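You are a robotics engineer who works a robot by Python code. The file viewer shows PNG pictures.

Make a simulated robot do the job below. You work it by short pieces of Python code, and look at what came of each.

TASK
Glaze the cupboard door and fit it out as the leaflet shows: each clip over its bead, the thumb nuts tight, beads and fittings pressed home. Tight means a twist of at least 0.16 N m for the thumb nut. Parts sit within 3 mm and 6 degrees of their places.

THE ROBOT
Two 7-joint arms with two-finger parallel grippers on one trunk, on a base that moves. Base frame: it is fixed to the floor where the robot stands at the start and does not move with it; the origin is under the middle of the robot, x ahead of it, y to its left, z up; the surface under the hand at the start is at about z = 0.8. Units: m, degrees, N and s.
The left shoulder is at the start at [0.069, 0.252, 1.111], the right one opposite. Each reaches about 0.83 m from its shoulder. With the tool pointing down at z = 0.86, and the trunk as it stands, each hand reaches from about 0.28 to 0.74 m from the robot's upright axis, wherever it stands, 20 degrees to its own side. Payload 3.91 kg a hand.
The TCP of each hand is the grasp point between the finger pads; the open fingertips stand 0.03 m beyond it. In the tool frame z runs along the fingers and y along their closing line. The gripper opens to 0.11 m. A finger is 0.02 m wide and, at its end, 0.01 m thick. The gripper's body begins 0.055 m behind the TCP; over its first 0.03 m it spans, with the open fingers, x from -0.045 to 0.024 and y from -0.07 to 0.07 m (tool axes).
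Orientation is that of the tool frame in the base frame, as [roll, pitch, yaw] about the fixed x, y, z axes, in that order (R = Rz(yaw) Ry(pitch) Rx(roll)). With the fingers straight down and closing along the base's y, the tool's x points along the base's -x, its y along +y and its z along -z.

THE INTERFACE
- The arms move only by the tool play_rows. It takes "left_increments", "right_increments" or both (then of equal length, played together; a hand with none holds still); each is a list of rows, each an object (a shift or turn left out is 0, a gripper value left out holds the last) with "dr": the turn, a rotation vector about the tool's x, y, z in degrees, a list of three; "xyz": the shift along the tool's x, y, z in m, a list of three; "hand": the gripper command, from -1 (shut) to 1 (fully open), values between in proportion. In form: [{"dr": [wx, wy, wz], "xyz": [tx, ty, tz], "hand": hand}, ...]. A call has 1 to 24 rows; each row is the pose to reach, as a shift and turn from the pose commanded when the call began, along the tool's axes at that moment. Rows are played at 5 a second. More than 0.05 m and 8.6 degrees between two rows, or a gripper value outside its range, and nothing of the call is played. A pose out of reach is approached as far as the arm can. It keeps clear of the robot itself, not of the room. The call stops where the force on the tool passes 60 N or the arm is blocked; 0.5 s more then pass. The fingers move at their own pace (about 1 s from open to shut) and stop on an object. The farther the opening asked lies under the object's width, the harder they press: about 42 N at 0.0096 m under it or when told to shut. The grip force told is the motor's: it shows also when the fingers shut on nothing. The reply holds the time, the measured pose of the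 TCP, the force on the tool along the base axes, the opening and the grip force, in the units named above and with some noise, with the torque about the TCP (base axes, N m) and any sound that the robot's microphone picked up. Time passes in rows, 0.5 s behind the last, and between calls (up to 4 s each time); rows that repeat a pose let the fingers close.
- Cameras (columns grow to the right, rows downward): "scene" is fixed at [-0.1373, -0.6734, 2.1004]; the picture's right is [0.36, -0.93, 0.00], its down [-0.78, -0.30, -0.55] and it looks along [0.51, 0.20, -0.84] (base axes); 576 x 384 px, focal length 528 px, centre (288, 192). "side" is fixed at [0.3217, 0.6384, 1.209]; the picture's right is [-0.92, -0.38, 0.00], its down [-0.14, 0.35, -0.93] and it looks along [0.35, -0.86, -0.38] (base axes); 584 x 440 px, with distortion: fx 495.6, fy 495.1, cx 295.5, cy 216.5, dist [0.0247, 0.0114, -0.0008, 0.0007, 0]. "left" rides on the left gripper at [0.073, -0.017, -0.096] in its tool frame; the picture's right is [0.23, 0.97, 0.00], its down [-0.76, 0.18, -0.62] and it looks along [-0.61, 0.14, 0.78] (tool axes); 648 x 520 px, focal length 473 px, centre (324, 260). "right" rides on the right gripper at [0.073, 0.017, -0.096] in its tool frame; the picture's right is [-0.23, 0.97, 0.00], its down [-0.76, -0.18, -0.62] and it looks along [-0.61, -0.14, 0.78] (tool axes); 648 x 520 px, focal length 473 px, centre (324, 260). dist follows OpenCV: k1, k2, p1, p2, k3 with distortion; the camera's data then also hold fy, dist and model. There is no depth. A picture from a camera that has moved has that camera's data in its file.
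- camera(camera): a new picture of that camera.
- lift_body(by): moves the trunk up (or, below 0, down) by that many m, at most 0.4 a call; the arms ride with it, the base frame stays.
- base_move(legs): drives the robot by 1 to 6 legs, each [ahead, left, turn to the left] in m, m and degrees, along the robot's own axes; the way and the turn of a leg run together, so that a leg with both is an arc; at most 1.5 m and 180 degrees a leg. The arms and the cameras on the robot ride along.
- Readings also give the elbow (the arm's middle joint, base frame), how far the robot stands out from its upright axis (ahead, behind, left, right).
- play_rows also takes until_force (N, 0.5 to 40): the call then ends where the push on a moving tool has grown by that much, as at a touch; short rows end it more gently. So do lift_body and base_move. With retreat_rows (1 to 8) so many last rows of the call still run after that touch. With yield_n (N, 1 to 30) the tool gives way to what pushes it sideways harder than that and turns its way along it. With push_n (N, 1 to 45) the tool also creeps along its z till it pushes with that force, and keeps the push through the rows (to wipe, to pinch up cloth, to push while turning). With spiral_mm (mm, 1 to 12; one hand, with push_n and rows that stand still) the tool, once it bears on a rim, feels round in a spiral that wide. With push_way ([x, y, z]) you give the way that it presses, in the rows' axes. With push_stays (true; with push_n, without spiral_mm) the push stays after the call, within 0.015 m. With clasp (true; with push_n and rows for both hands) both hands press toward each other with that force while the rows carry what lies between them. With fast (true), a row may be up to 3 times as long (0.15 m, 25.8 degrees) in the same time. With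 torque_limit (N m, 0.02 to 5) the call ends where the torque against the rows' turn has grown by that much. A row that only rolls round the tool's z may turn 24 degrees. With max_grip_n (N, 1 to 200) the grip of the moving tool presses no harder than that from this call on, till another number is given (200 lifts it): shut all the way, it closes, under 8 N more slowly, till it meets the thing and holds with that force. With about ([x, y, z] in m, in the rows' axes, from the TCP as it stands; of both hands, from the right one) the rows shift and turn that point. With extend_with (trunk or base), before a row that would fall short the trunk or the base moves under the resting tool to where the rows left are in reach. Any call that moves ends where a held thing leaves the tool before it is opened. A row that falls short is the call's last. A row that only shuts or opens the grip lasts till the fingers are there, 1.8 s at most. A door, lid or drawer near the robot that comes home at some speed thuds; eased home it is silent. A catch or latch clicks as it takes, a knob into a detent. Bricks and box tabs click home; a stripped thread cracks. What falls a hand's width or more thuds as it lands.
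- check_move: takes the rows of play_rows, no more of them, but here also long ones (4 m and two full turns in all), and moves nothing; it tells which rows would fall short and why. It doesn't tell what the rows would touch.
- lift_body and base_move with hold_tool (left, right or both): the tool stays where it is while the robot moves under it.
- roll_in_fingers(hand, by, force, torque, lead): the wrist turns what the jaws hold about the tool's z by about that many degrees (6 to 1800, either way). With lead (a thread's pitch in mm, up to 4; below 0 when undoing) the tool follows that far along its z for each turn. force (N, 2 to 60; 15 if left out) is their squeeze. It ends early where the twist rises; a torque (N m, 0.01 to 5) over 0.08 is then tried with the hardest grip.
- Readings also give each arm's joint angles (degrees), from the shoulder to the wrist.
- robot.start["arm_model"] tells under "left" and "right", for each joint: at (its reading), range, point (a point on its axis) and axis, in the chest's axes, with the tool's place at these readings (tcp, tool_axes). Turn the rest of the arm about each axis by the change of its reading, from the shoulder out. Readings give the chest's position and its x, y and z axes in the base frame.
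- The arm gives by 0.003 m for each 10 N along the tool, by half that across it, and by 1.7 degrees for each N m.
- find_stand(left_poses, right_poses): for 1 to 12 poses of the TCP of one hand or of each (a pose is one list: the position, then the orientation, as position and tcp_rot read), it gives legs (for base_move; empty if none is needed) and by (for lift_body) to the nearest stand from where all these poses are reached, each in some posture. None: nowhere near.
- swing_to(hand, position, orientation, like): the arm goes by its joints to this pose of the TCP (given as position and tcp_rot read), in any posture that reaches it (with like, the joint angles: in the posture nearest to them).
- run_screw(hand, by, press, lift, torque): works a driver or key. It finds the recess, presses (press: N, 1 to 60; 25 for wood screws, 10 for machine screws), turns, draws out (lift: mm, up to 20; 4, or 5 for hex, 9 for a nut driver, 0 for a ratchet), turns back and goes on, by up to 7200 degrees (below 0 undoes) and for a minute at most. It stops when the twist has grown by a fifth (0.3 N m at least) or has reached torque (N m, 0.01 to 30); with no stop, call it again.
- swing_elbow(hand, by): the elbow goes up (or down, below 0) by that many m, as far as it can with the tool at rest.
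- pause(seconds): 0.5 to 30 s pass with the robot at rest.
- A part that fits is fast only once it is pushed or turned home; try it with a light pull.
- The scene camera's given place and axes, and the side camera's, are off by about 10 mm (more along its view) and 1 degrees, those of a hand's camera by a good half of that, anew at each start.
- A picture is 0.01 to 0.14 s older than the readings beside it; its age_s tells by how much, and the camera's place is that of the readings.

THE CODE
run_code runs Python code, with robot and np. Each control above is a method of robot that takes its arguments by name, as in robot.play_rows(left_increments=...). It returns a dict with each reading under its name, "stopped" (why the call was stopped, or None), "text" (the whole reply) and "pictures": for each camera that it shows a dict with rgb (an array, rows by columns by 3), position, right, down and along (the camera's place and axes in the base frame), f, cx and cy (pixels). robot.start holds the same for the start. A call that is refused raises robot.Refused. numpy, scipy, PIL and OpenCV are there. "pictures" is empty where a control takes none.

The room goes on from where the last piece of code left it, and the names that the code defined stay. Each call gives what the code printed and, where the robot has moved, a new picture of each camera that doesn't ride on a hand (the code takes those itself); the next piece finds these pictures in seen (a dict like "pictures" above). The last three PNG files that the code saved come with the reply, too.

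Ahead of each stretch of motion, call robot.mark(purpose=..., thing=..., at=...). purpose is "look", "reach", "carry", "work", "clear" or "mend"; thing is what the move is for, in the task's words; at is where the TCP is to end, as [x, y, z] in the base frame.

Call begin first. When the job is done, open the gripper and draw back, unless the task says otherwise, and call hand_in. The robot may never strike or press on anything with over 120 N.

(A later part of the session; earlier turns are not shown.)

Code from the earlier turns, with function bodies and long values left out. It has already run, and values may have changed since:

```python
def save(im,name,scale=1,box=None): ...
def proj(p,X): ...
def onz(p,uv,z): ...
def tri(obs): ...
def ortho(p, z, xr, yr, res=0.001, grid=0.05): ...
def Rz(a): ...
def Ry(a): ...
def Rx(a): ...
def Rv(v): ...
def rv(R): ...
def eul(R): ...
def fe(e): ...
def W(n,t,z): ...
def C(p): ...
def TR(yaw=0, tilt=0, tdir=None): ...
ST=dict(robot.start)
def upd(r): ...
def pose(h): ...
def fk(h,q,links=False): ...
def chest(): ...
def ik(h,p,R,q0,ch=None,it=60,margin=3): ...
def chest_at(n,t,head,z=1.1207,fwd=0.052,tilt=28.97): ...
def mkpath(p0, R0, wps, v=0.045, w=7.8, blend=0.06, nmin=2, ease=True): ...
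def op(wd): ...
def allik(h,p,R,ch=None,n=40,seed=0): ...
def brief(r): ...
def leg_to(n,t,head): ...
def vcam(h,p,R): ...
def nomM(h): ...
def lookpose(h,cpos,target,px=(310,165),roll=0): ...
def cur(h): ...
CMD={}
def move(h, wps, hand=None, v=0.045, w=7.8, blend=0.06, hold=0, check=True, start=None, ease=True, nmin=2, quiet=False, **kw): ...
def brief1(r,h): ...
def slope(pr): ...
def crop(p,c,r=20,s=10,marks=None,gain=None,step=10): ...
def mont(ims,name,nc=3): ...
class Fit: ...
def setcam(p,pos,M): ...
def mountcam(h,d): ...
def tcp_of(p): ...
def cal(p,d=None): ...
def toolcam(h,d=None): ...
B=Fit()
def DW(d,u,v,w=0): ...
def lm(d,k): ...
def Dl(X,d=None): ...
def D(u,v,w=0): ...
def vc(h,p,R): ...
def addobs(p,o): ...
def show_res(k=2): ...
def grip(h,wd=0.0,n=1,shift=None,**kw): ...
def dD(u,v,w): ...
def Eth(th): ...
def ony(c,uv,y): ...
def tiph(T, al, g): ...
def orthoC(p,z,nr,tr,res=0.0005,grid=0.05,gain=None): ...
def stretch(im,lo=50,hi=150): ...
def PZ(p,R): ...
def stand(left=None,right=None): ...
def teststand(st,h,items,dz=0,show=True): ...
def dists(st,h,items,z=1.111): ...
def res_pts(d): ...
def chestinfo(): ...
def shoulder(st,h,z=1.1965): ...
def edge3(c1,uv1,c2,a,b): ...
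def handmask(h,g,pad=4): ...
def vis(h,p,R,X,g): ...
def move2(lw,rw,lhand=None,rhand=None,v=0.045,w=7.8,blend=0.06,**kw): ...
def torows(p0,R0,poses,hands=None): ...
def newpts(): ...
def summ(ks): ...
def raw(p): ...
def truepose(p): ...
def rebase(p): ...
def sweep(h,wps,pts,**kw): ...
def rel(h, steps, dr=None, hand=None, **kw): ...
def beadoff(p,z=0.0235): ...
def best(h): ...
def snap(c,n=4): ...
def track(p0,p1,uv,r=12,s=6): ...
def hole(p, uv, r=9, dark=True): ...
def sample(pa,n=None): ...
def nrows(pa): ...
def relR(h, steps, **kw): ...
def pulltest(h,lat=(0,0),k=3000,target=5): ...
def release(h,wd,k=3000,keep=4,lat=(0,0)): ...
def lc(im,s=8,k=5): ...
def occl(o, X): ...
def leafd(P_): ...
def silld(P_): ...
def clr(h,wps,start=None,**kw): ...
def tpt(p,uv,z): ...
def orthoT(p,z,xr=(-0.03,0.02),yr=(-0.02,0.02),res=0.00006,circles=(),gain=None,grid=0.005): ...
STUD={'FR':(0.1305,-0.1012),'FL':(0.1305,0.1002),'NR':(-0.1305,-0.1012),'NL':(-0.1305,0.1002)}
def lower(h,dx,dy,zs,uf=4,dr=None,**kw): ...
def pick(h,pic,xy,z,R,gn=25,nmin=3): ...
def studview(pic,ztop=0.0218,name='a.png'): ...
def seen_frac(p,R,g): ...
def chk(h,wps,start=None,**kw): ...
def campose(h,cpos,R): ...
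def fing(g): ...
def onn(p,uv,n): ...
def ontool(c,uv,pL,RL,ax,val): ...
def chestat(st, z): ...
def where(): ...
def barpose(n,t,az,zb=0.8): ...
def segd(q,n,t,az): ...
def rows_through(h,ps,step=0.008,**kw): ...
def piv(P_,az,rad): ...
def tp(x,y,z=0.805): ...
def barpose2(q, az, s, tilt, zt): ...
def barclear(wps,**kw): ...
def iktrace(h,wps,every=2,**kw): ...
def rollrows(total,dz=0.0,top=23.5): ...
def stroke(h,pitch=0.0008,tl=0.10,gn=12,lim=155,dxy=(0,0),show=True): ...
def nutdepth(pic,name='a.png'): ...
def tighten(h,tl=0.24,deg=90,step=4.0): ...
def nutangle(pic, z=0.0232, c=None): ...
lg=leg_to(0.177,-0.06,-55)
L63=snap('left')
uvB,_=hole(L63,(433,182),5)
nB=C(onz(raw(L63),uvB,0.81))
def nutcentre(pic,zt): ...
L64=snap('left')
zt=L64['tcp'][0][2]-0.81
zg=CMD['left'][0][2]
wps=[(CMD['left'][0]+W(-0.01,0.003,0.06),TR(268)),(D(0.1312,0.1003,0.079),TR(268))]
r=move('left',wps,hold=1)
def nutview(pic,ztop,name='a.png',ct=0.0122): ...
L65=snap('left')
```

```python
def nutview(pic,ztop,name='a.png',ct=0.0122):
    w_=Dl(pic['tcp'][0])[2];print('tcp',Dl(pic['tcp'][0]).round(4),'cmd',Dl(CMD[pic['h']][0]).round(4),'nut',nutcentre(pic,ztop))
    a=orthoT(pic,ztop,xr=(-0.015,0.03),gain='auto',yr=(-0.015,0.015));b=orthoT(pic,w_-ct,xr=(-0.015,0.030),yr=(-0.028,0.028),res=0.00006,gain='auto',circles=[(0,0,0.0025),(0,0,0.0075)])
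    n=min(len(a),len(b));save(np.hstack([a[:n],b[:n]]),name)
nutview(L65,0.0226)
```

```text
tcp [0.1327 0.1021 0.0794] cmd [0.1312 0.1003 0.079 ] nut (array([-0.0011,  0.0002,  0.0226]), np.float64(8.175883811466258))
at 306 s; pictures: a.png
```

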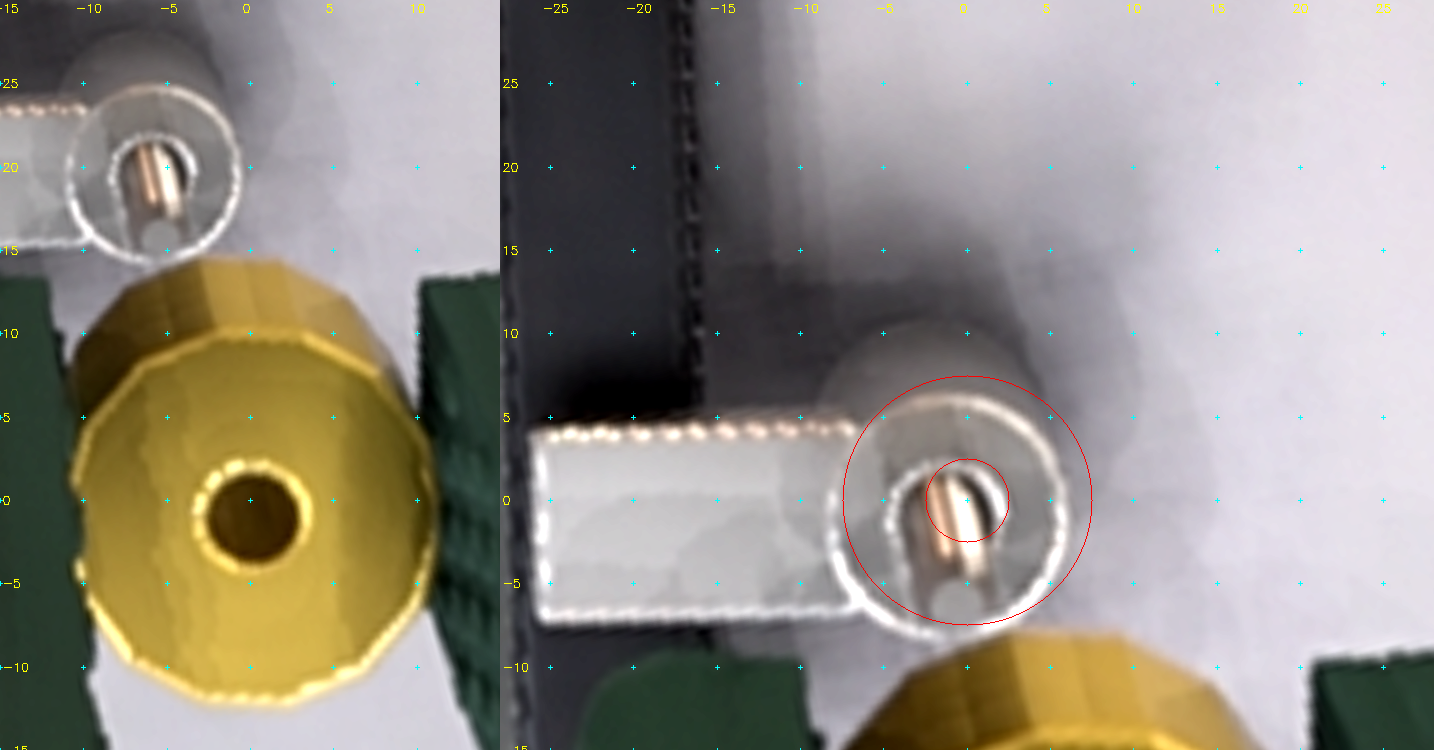

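```python
r=lower('left',0.0001,-0.0018,[0.004,0.009,0.014,0.018,0.021,0.023,0.025,0.027,0.029,0.031,0.033,0.035],uf=4)
L66=snap('left');nutview(L66,0.0226)
```

```text
t 308.6 stopped: stopped in row 9 (left hand): the force on the tool changed by as much as was asked; the commanded pose now lies on the row's line, as far along as the tool got | left C [ 0.8303 -0.0403  0.8923] rot [179.8, 0.1, 65.2] F(C) [0.3 0.7 0.5] T(C) [-0.01 -0.01  0.  ] open 0.0219 24.1 q [97.6, 98.2, -76.0, 110.4, -89.8, 82.1, 155.5] chest [0.1498, -0.1745, 1.1197]
  > left joints allow a turn about the tool's z of: [320.0, -10.0]
  > stopped in row 9 (left hand): the force on the tool changed by as much as was asked; the commanded pose now lies on the row's line, as far along as the tool got
   door-local [0.1291 0.1005 0.0539]
tcp [0.1291 0.1005 0.0539] cmd [0.1291 0.1005 0.0539] nut (array([-0.0011,  0.0002,  0.0226]), np.float64(8.206243677576131))
at 309 s; pictures: scene, side, a.png
```

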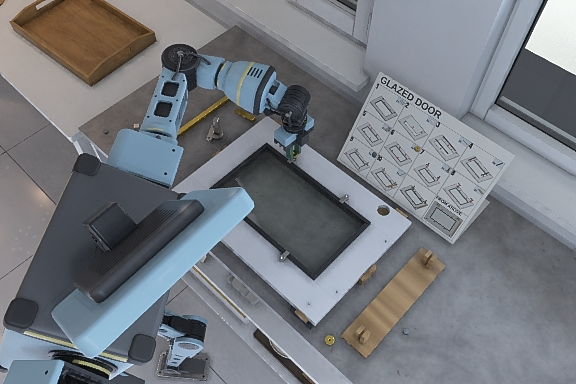

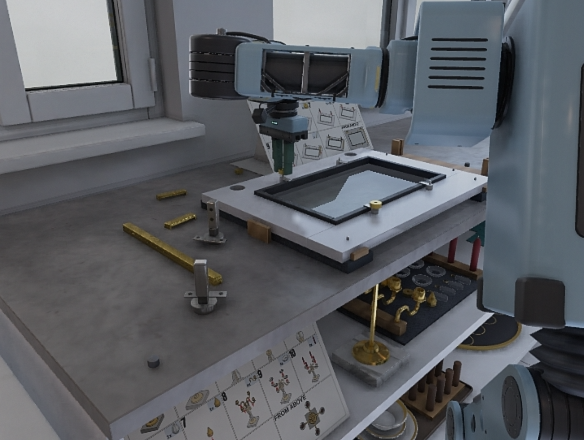

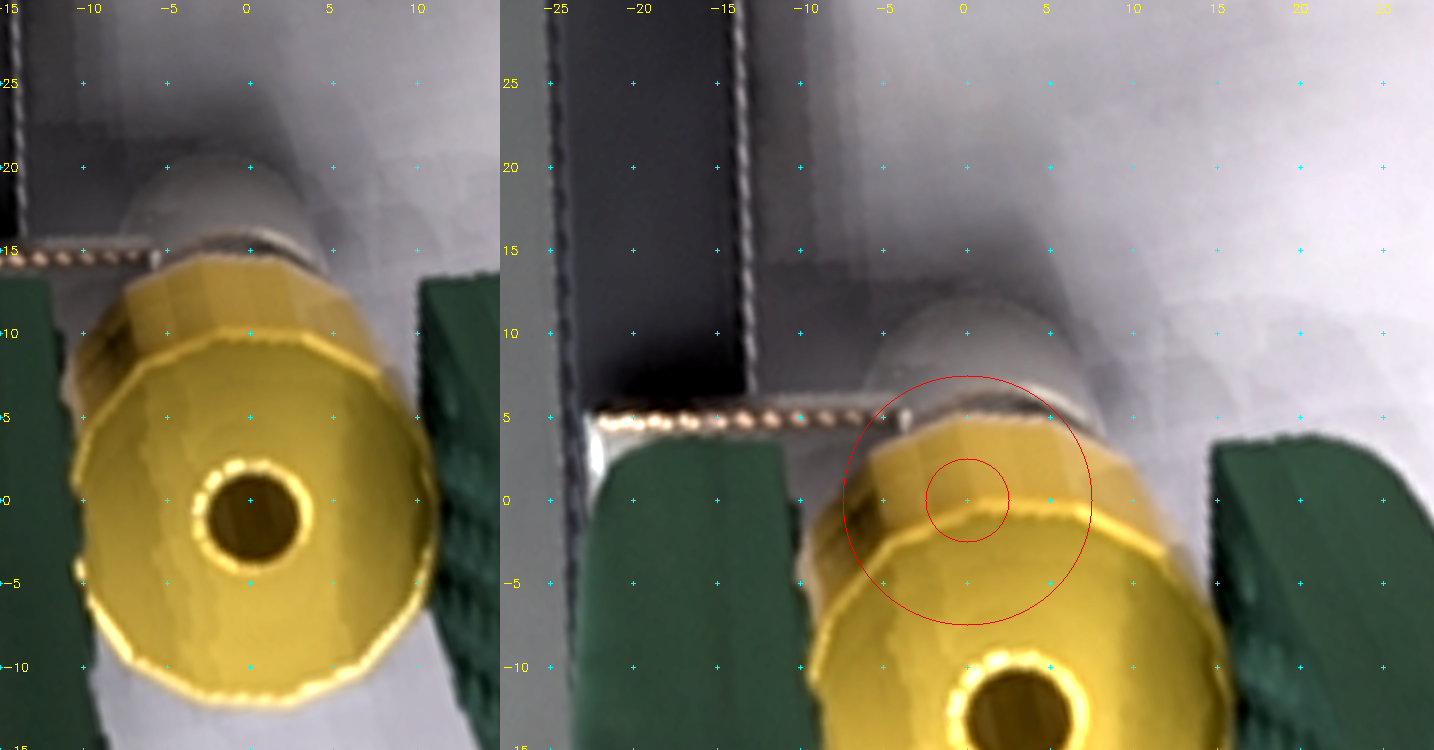

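```python
import inspect
where()
```

```text
base [ 0.177 -0.062] -55.1 {'left': array([0.422, 0.028, 1.11 ]), 'right': array([ 0.009, -0.262,  1.11 ])} elbows [0.69 0.23 1.12] [-0.1  -0.56  1.2 ]
at 309 s; pictures: none, as the robot has not moved
```

```python
L67=snap('left')
nutview(L67,0.0226)
print(ST['left_joint angles'],ST['left_contact_force'])
```

```text
tcp [0.1291 0.1005 0.0539] cmd [0.1291 0.1005 0.0539] nut (array([-0.0011,  0.0002,  0.0226]), np.float64(8.201393651338305))
[97.6, 98.2, -76.0, 110.4, -89.8, 82.1, 155.5] [0.5, 0.5, 0.5]
at 309 s; pictures: a.png
```

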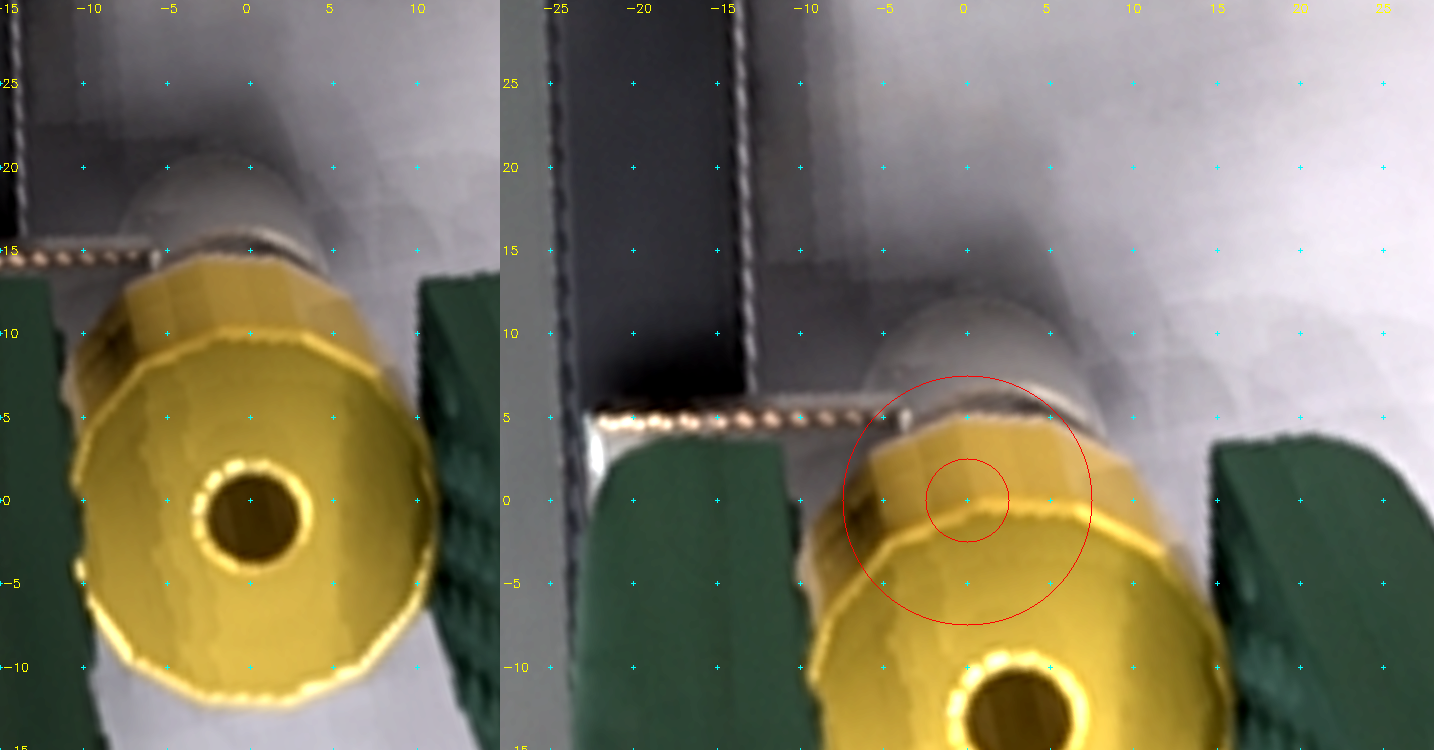

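```python
robot.mark(purpose='work',thing='thumb nut',at=[float(x) for x in D(0.1305,0.1005,0.045)])
sh=[0.0003,0.0012,0.0]
rows=[{'xyz':sh},{'xyz':sh}]+[dict(r_,xyz=sh) for r_ in rollrows(300,0)]
j0=ST['left_joint angles'][6]
r=robot.play_rows(left_increments=rows,push_n=4,torque_limit=0.15,about=[-0.0011,0.0002,0.0]);brief1(r,'left');CMD.pop('left',None)
print('turned',j0-r['left_joint angles'][6],Dl(r['left_position']).round(4))
L68=snap('left');CMD['left']=best('left');nutview(L68,0.0226)
```

```text
t 313.2 stopped: None | left C [ 0.8318 -0.0404  0.8864] rot [-179.9, 0.3, 125.2] F(C) [ 2.6 -3.4  1.8] T(C) [-0.15 -0.11  0.02] open 0.0219 24.3 q [81.5, 98.7, -63.0, 110.0, -88.5, 78.4, -144.6] chest [0.15, -0.175, 1.1197]
  > left joints allow a turn about the tool's z of: [20.0, -310.0]
turned 300.1 [0.1302 0.0999 0.0488]
tcp [0.1303 0.1003 0.0488] cmd [0.1303 0.1003 0.0488] nut (array([-0.0008,  0.    ,  0.0226]), np.float64(8.152734701236929))
at 313 s; pictures: scene, side, a.png
```

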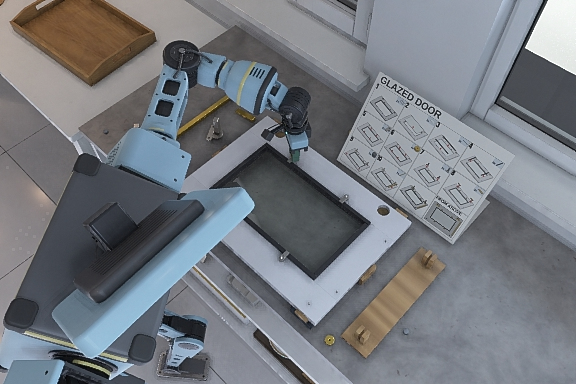

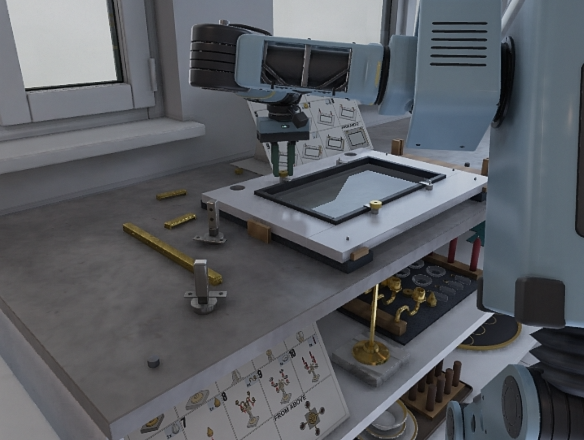

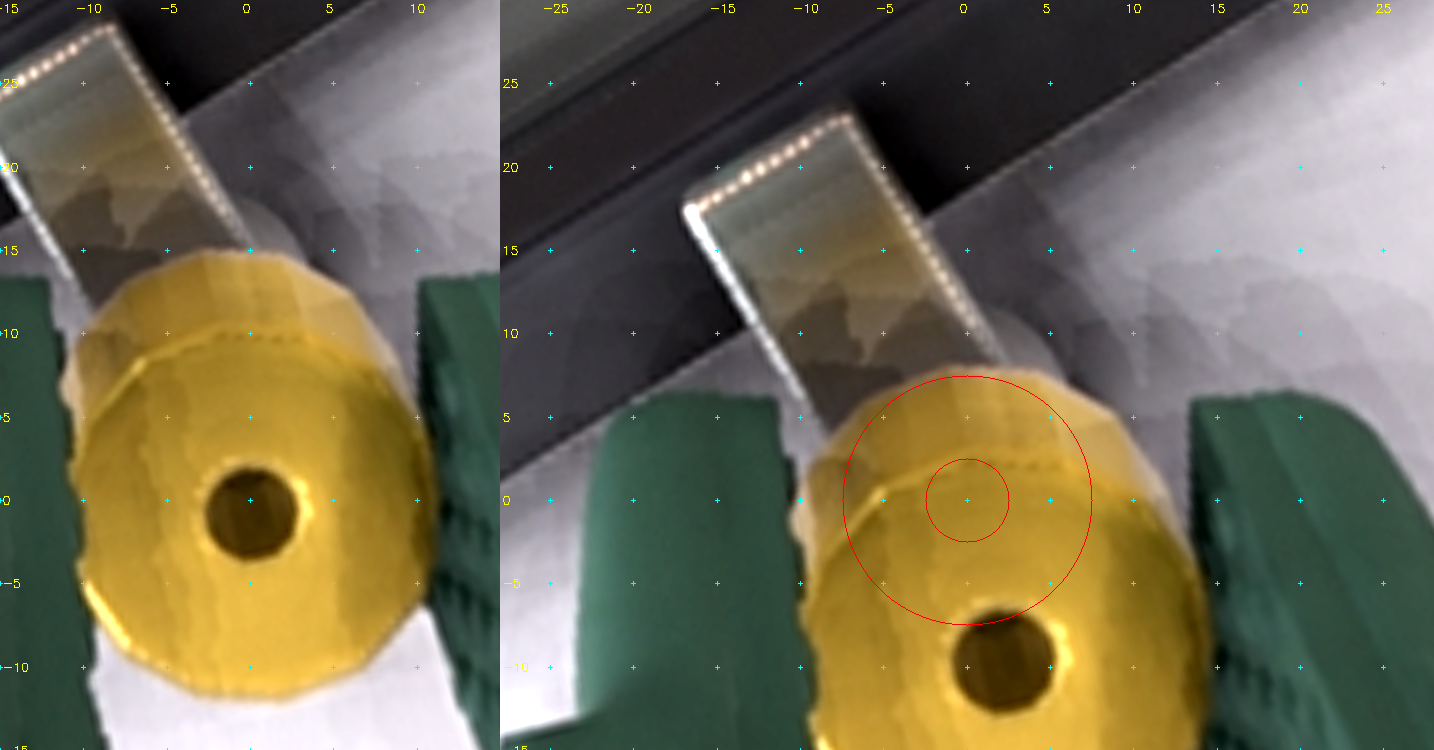

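```python
r=robot.play_rows(left_increments=[{'xyz':[-0.0007,-0.0001,-0.0007]},{'xyz':[-0.0013,-0.0002,-0.0007],'hand':op(0.031)},{'xyz':[-0.0013,-0.0002,-0.0007],'hand':op(0.031)}]);brief1(r,'left')
L69=snap('left');CMD['left']=best('left');nutview(L69,0.0226)
```

```text
t 314.0 stopped: None | left C [ 0.8311 -0.0392  0.8845] rot [-180.0, -0.2, 125.5] F(C) [-0.2 -0.4 -0.1] T(C) [-0.01  0.04  0.03] open 0.0308 0.2 q [81.4, 98.6, -63.1, 109.9, -88.4, 78.6, -144.4] chest [0.1498, -0.1745, 1.1197]
  > left joints allow a turn about the tool's z of: [20.0, -310.0]
tcp [0.1296 0.1012 0.0466] cmd [0.1296 0.1012 0.0466] nut (array([-0.0025, -0.0002,  0.0226]), np.float64(8.054534975889908))
at 314 s; pictures: scene, side, a.png
```

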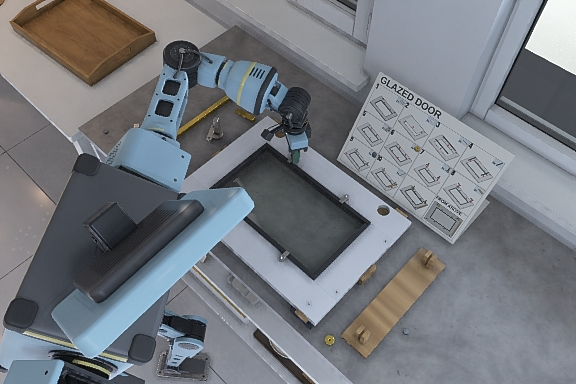

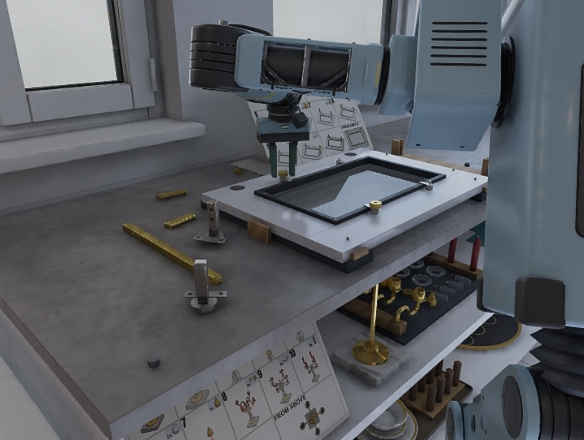

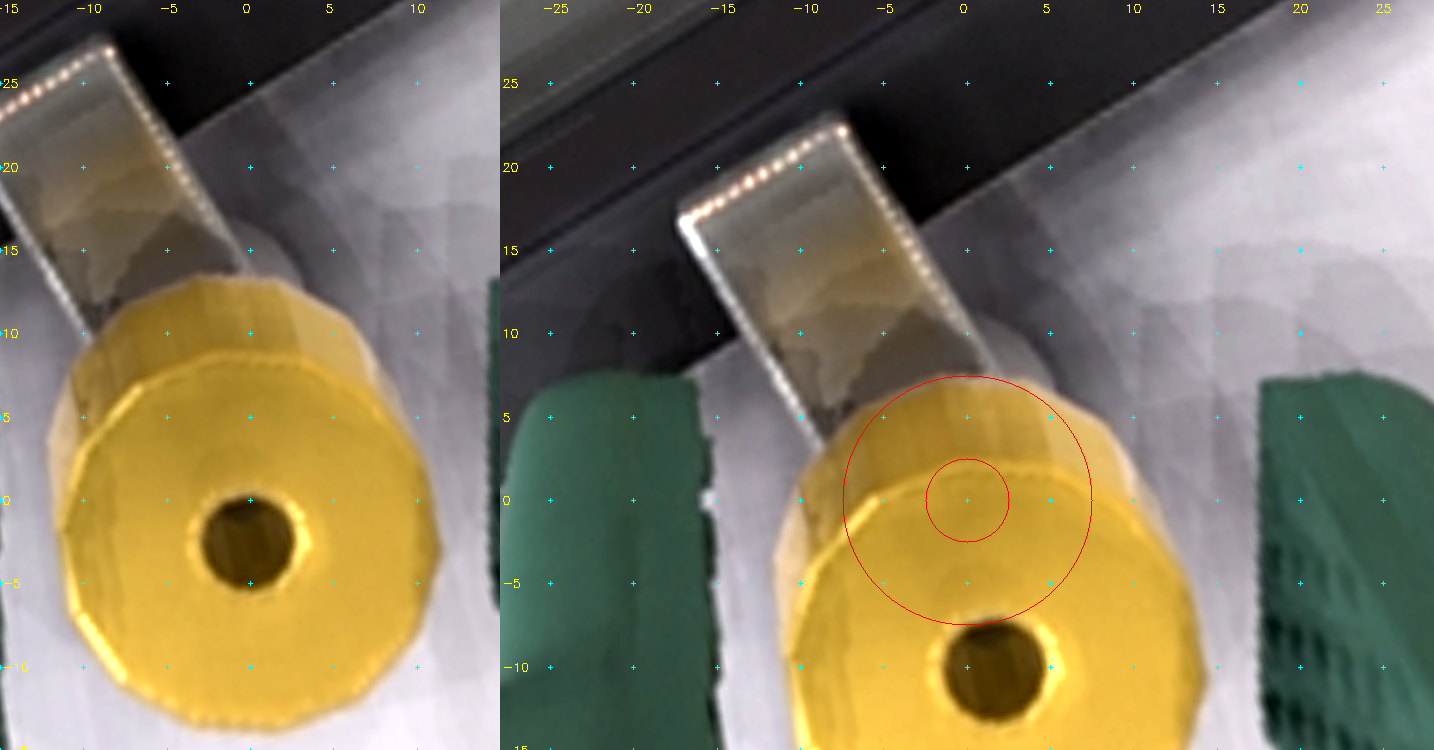

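```python
for p in (L67,L68,L69):
    try: print(nutdepth(p))
    except Exception as e: print(e)
for z in (0.019,0.020,0.021,0.022): print(z,nutcentre(L69,z))
print(Dl(pose('left')[0]),Dl(cur('left')[0]))
```

```text
[0.1291 0.1005 0.0539]
None
[0.1303 0.1003 0.0488]
None
[0.1296 0.1012 0.0466]
None
0.019 (array([-0.0002, -0.0007,  0.019 ]), np.float64(8.228033417391726))
0.02 (array([-0.0008, -0.0006,  0.02  ]), np.float64(8.1904705916836))
0.021 (array([-0.0015, -0.0004,  0.021 ]), np.float64(8.090270103435481))
0.022 (array([-0.0021, -0.0003,  0.022 ]), np.float64(8.071806168897062))
[0.1295 0.1012 0.0469] [0.1298 0.1012 0.0464]
at 314 s; pictures: a.png
```

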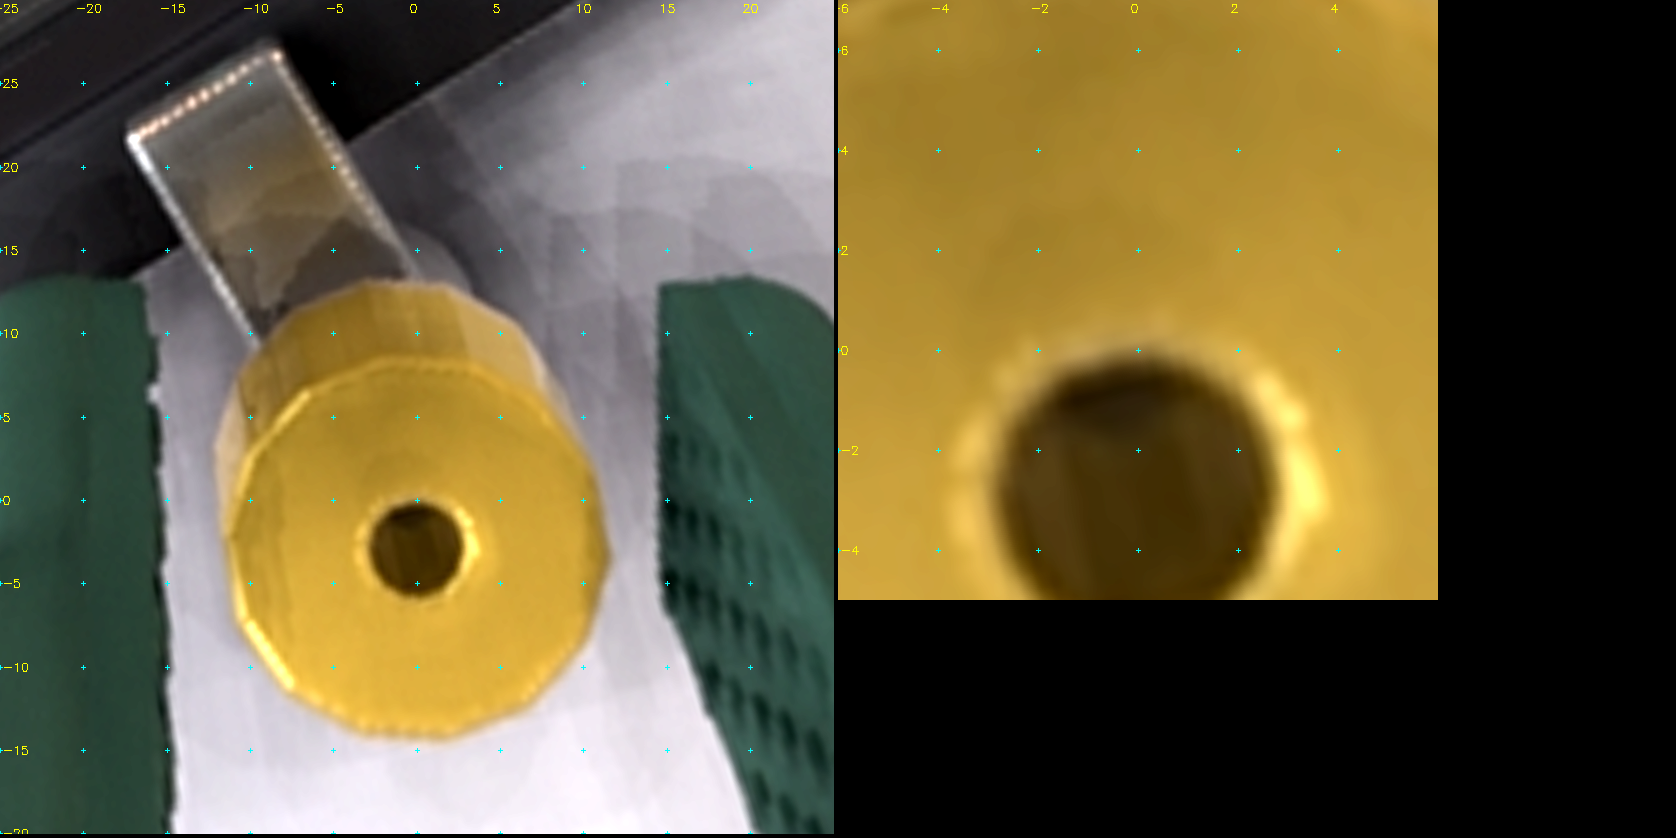

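```python
def stroke(h,pitch=0.0008,tl=0.15,gn=12,lim=155,d=(0,0,0)):
    back=lim-ST[h+'_joint angles'][6]
    rows=rollrows(-back,0)
    for i,row in enumerate(rows): row['xyz']=[float(x*min(1,(i+1)/3)) for x in d]
    rows.append(dict(rows[-1],hand=-1))
    r=robot.play_rows(left_increments=rows,max_grip_n=gn);upd(r);assert not r['stopped'],r['text']
    g=r[h+'_opening'];assert 0.0205<g<0.0245,g
    fw=ST[h+'_joint angles'][6]+lim;rows=rollrows(fw,pitch*fw/360)
    rows+=[dict(rows[-1]),dict(rows[-1],hand=op(0.031))]
    j0=ST[h+'_joint angles'][6];r=robot.play_rows(left_increments=rows,torque_limit=tl);upd(r);CMD[h]=best(h)
    print('t',r['time'],'turn',round(j0-r[h+'_joint angles'][6]),'stop',r['stopped'],'w',Dl(r[h+'_position']).round(4),'g',g,r[h+'_opening'],'F',r[h+'_contact_force'],'T',r[h+'_wrist_torque'],'elbow z',r[h+'_elbow'][2],[l for l in r['text'].split('\n') if 'sound' in l or 'heard' in l])
    return r
r=stroke('left',d=(-0.0006,-0.0005,-0.0022))
if not r['stopped']:
    L70=snap('left');print(Dl(L70['tcp'][0]).round(4),nutcentre(L70,0.0226));nutview(L70,0.0226)
```

```text
t 322.0 turn 310 stop None w [0.1309 0.0994 0.0482] g 0.0216 0.0311 F [-0.7, 0.2, -0.2] T [-0.01, 0.0, -0.01] elbow z 1.1386 []
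[0.1301 0.0993 0.0486] (array([ 0.0002, -0.0002,  0.0226]), np.float64(8.290659868057084))
tcp [0.1301 0.0993 0.0486] cmd [0.1301 0.0993 0.0486] nut (array([ 0.0002, -0.0002,  0.0226]), np.float64(8.290659868057084))
at 322 s; pictures: scene, side, a.png
```

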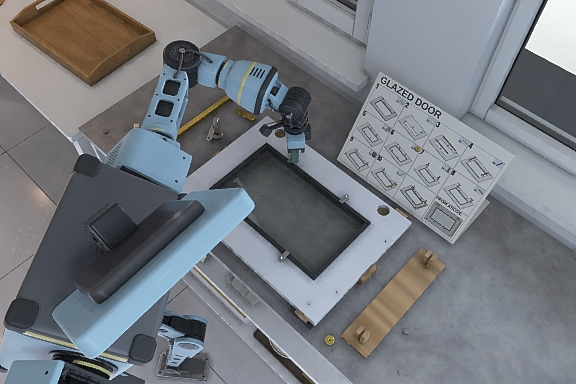

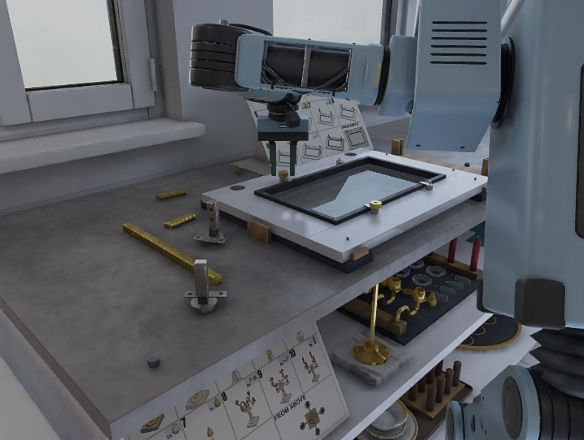

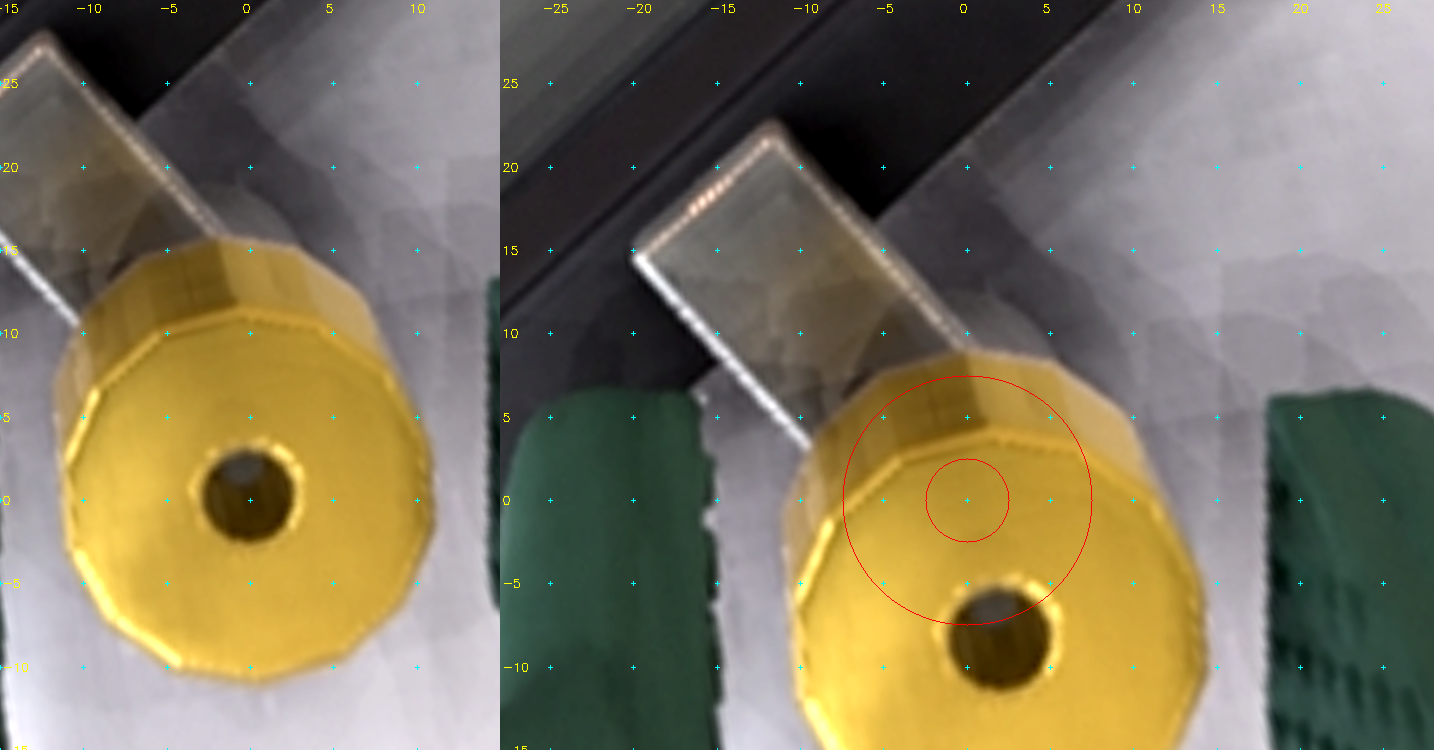

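```python
for k in range(4):
    r=stroke('left')
    if r['stopped']: break
    p=snap('left');c,_=nutcentre(p,0.0226);print('   nut',c)
    if np.hypot(c[0],c[1])>0.0015: break
L71=snap('left');nutview(L71,0.0226)
```

```text
t 330.0 turn 311 stop None w [0.129  0.0982 0.0481] g 0.0213 0.0307 F [0.1, 0.5, -0.4] T [0.03, 0.02, 0.01] elbow z 1.1366 []
   nut [-0.0003  0.0012  0.0226]
t 338.0 turn 310 stop None w [0.1296 0.0989 0.0461] g 0.0214 0.0306 F [-0.5, 0.1, -0.4] T [0.02, 0.0, 0.0] elbow z 1.1342 []
   nut [-0.0002  0.0016  0.0226]
tcp [0.1298 0.0985 0.0464] cmd [0.1298 0.0985 0.0464] nut (array([-0.0002,  0.0016,  0.0226]), np.float64(6.852058684228348))
at 338 s; pictures: scene, side, a.png
```

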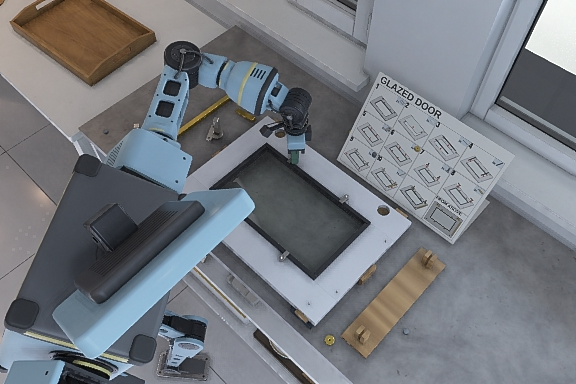

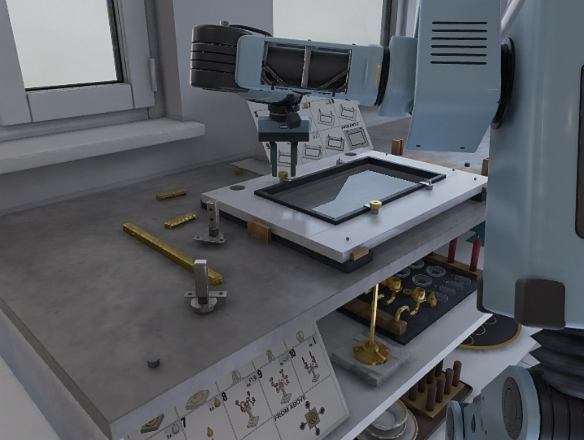

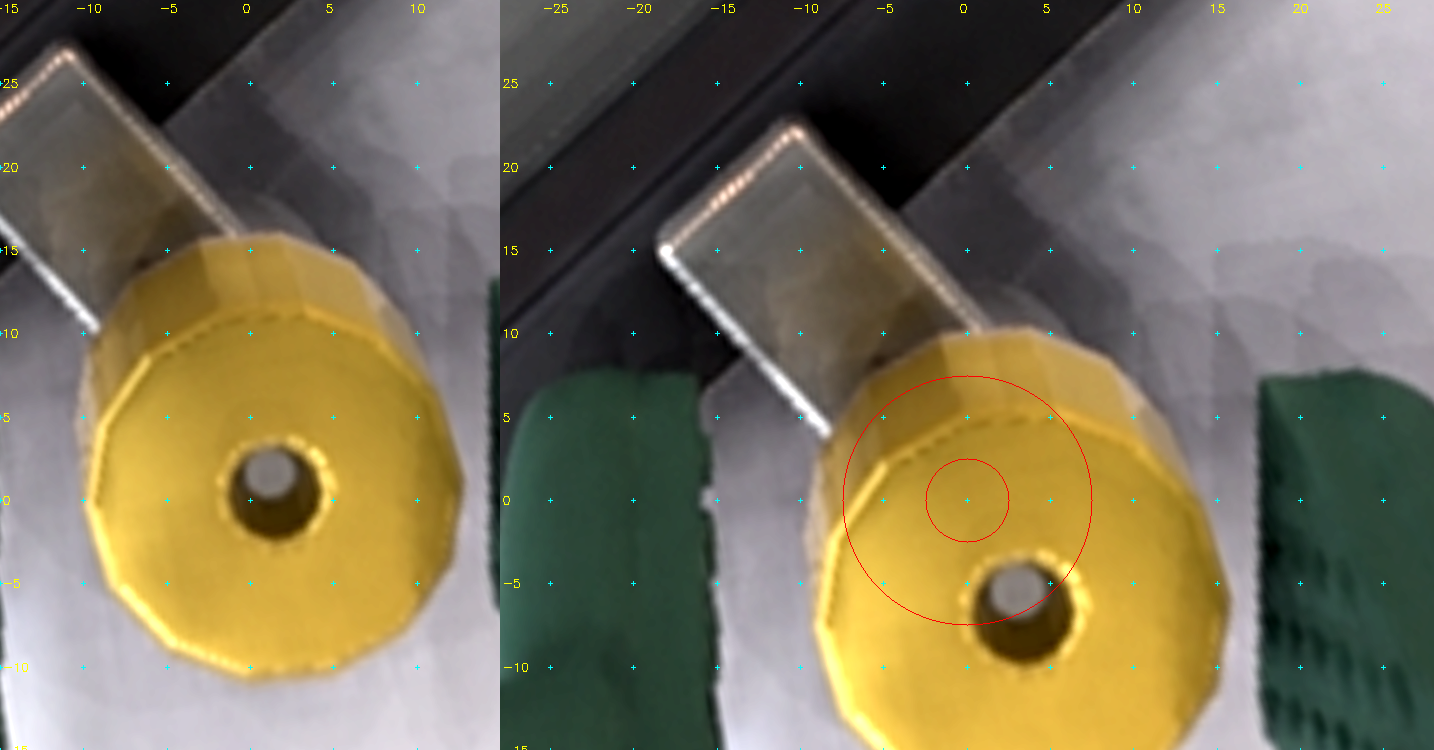

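```python
r=stroke('left',d=(0.0002,0.0008,0))
if not r['stopped']:
    r=stroke('left')
L72=snap('left');nutview(L72,0.0226)
```

```text
t 346.0 turn 311 stop None w [0.1293 0.1007 0.046 ] g 0.0214 0.0309 F [-0.2, 0.1, 0.1] T [0.0, 0.02, -0.01] elbow z 1.1374 []
t 352.3 turn 90 stop stopped in row 6 (left hand): the torque grew by the amount asked; the commanded pose is now the measured one w [0.1306 0.0998 0.0476] g 0.0212 0.0217 F [-1.2, -0.2, 0.3] T [-0.02, -0.01, -0.02] elbow z 1.1404 []
tcp [0.131  0.1004 0.0471] cmd [0.131  0.1004 0.0471] nut (array([0.0005, 0.0001, 0.0226]), np.float64(6.626225918686792))
at 352 s; pictures: scene, side, a.png
```

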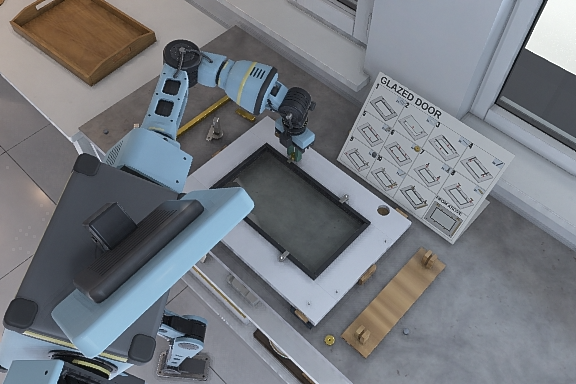

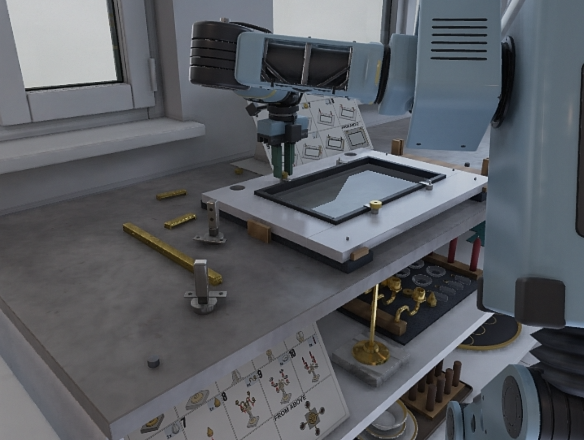

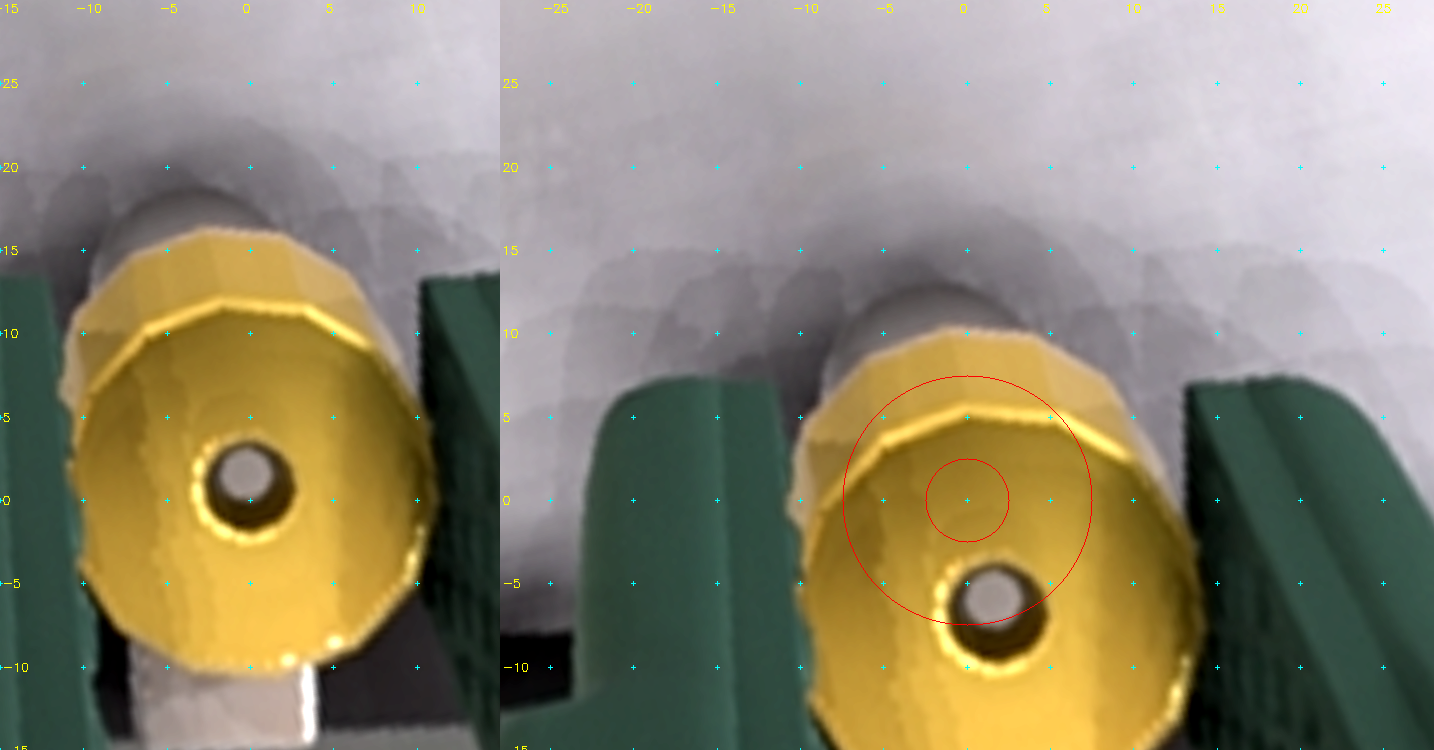

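```python
r=tighten('left',tl=0.25)
L73=snap('left');nutview(L73,0.0226)
```

```text
t 353.6 stopped: stopped in row 4 (left hand): the torque grew by the amount asked; the commanded pose is now the measured one | left C [ 0.8324 -0.0406  0.8852] rot [179.9, -0.1, -32.4] F(C) [-0.1 -0.4  0.1] T(C) [-0.03 -0.   -0.05] open 0.0212 30.6 q [76.8, 98.9, -59.2, 109.8, -88.1, 77.5, 57.8] chest [0.149, -0.1741, 1.1209]
  > left joints allow a turn about the tool's z of: [230.0, -110.0]
  > stopped in row 4 (left hand): the torque grew by the amount asked; the commanded pose is now the measured one
turned 7.2
tcp [0.1305 0.0999 0.0471] cmd [0.1305 0.0999 0.0471] nut (array([0.0003, 0.0001, 0.0226]), np.float64(6.574987560241926))
at 354 s; pictures: scene, side, a.png
```

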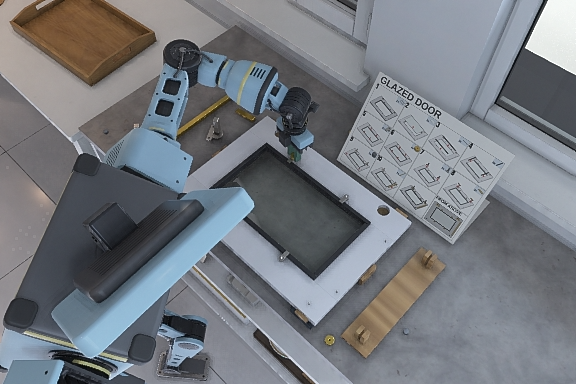

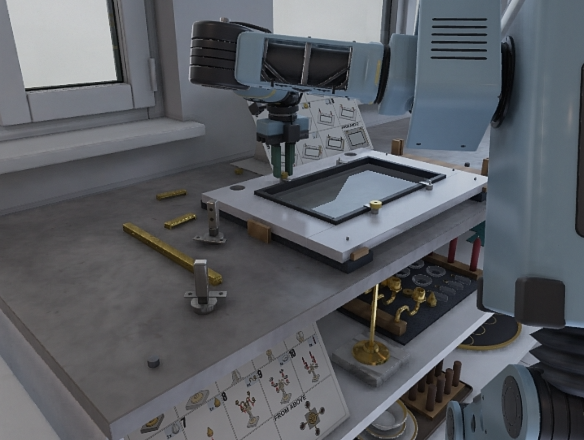

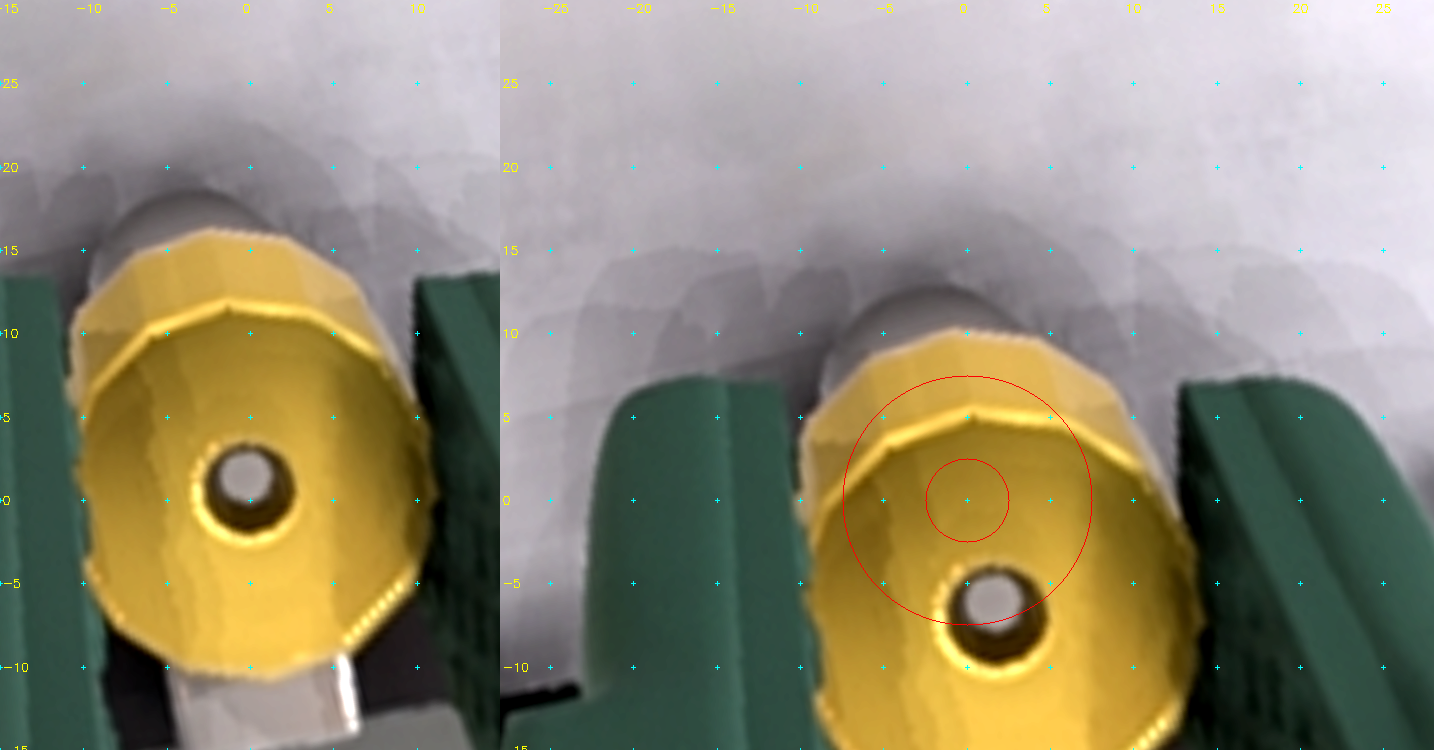

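```python
print(C(CMD['left'][0]),ST['left_joint angles'])
```

```text
[ 0.8321 -0.0404  0.8847] [76.8, 98.9, -59.2, 109.8, -88.1, 77.5, 57.8]
at 354 s; pictures: none, as the robot has not moved
```

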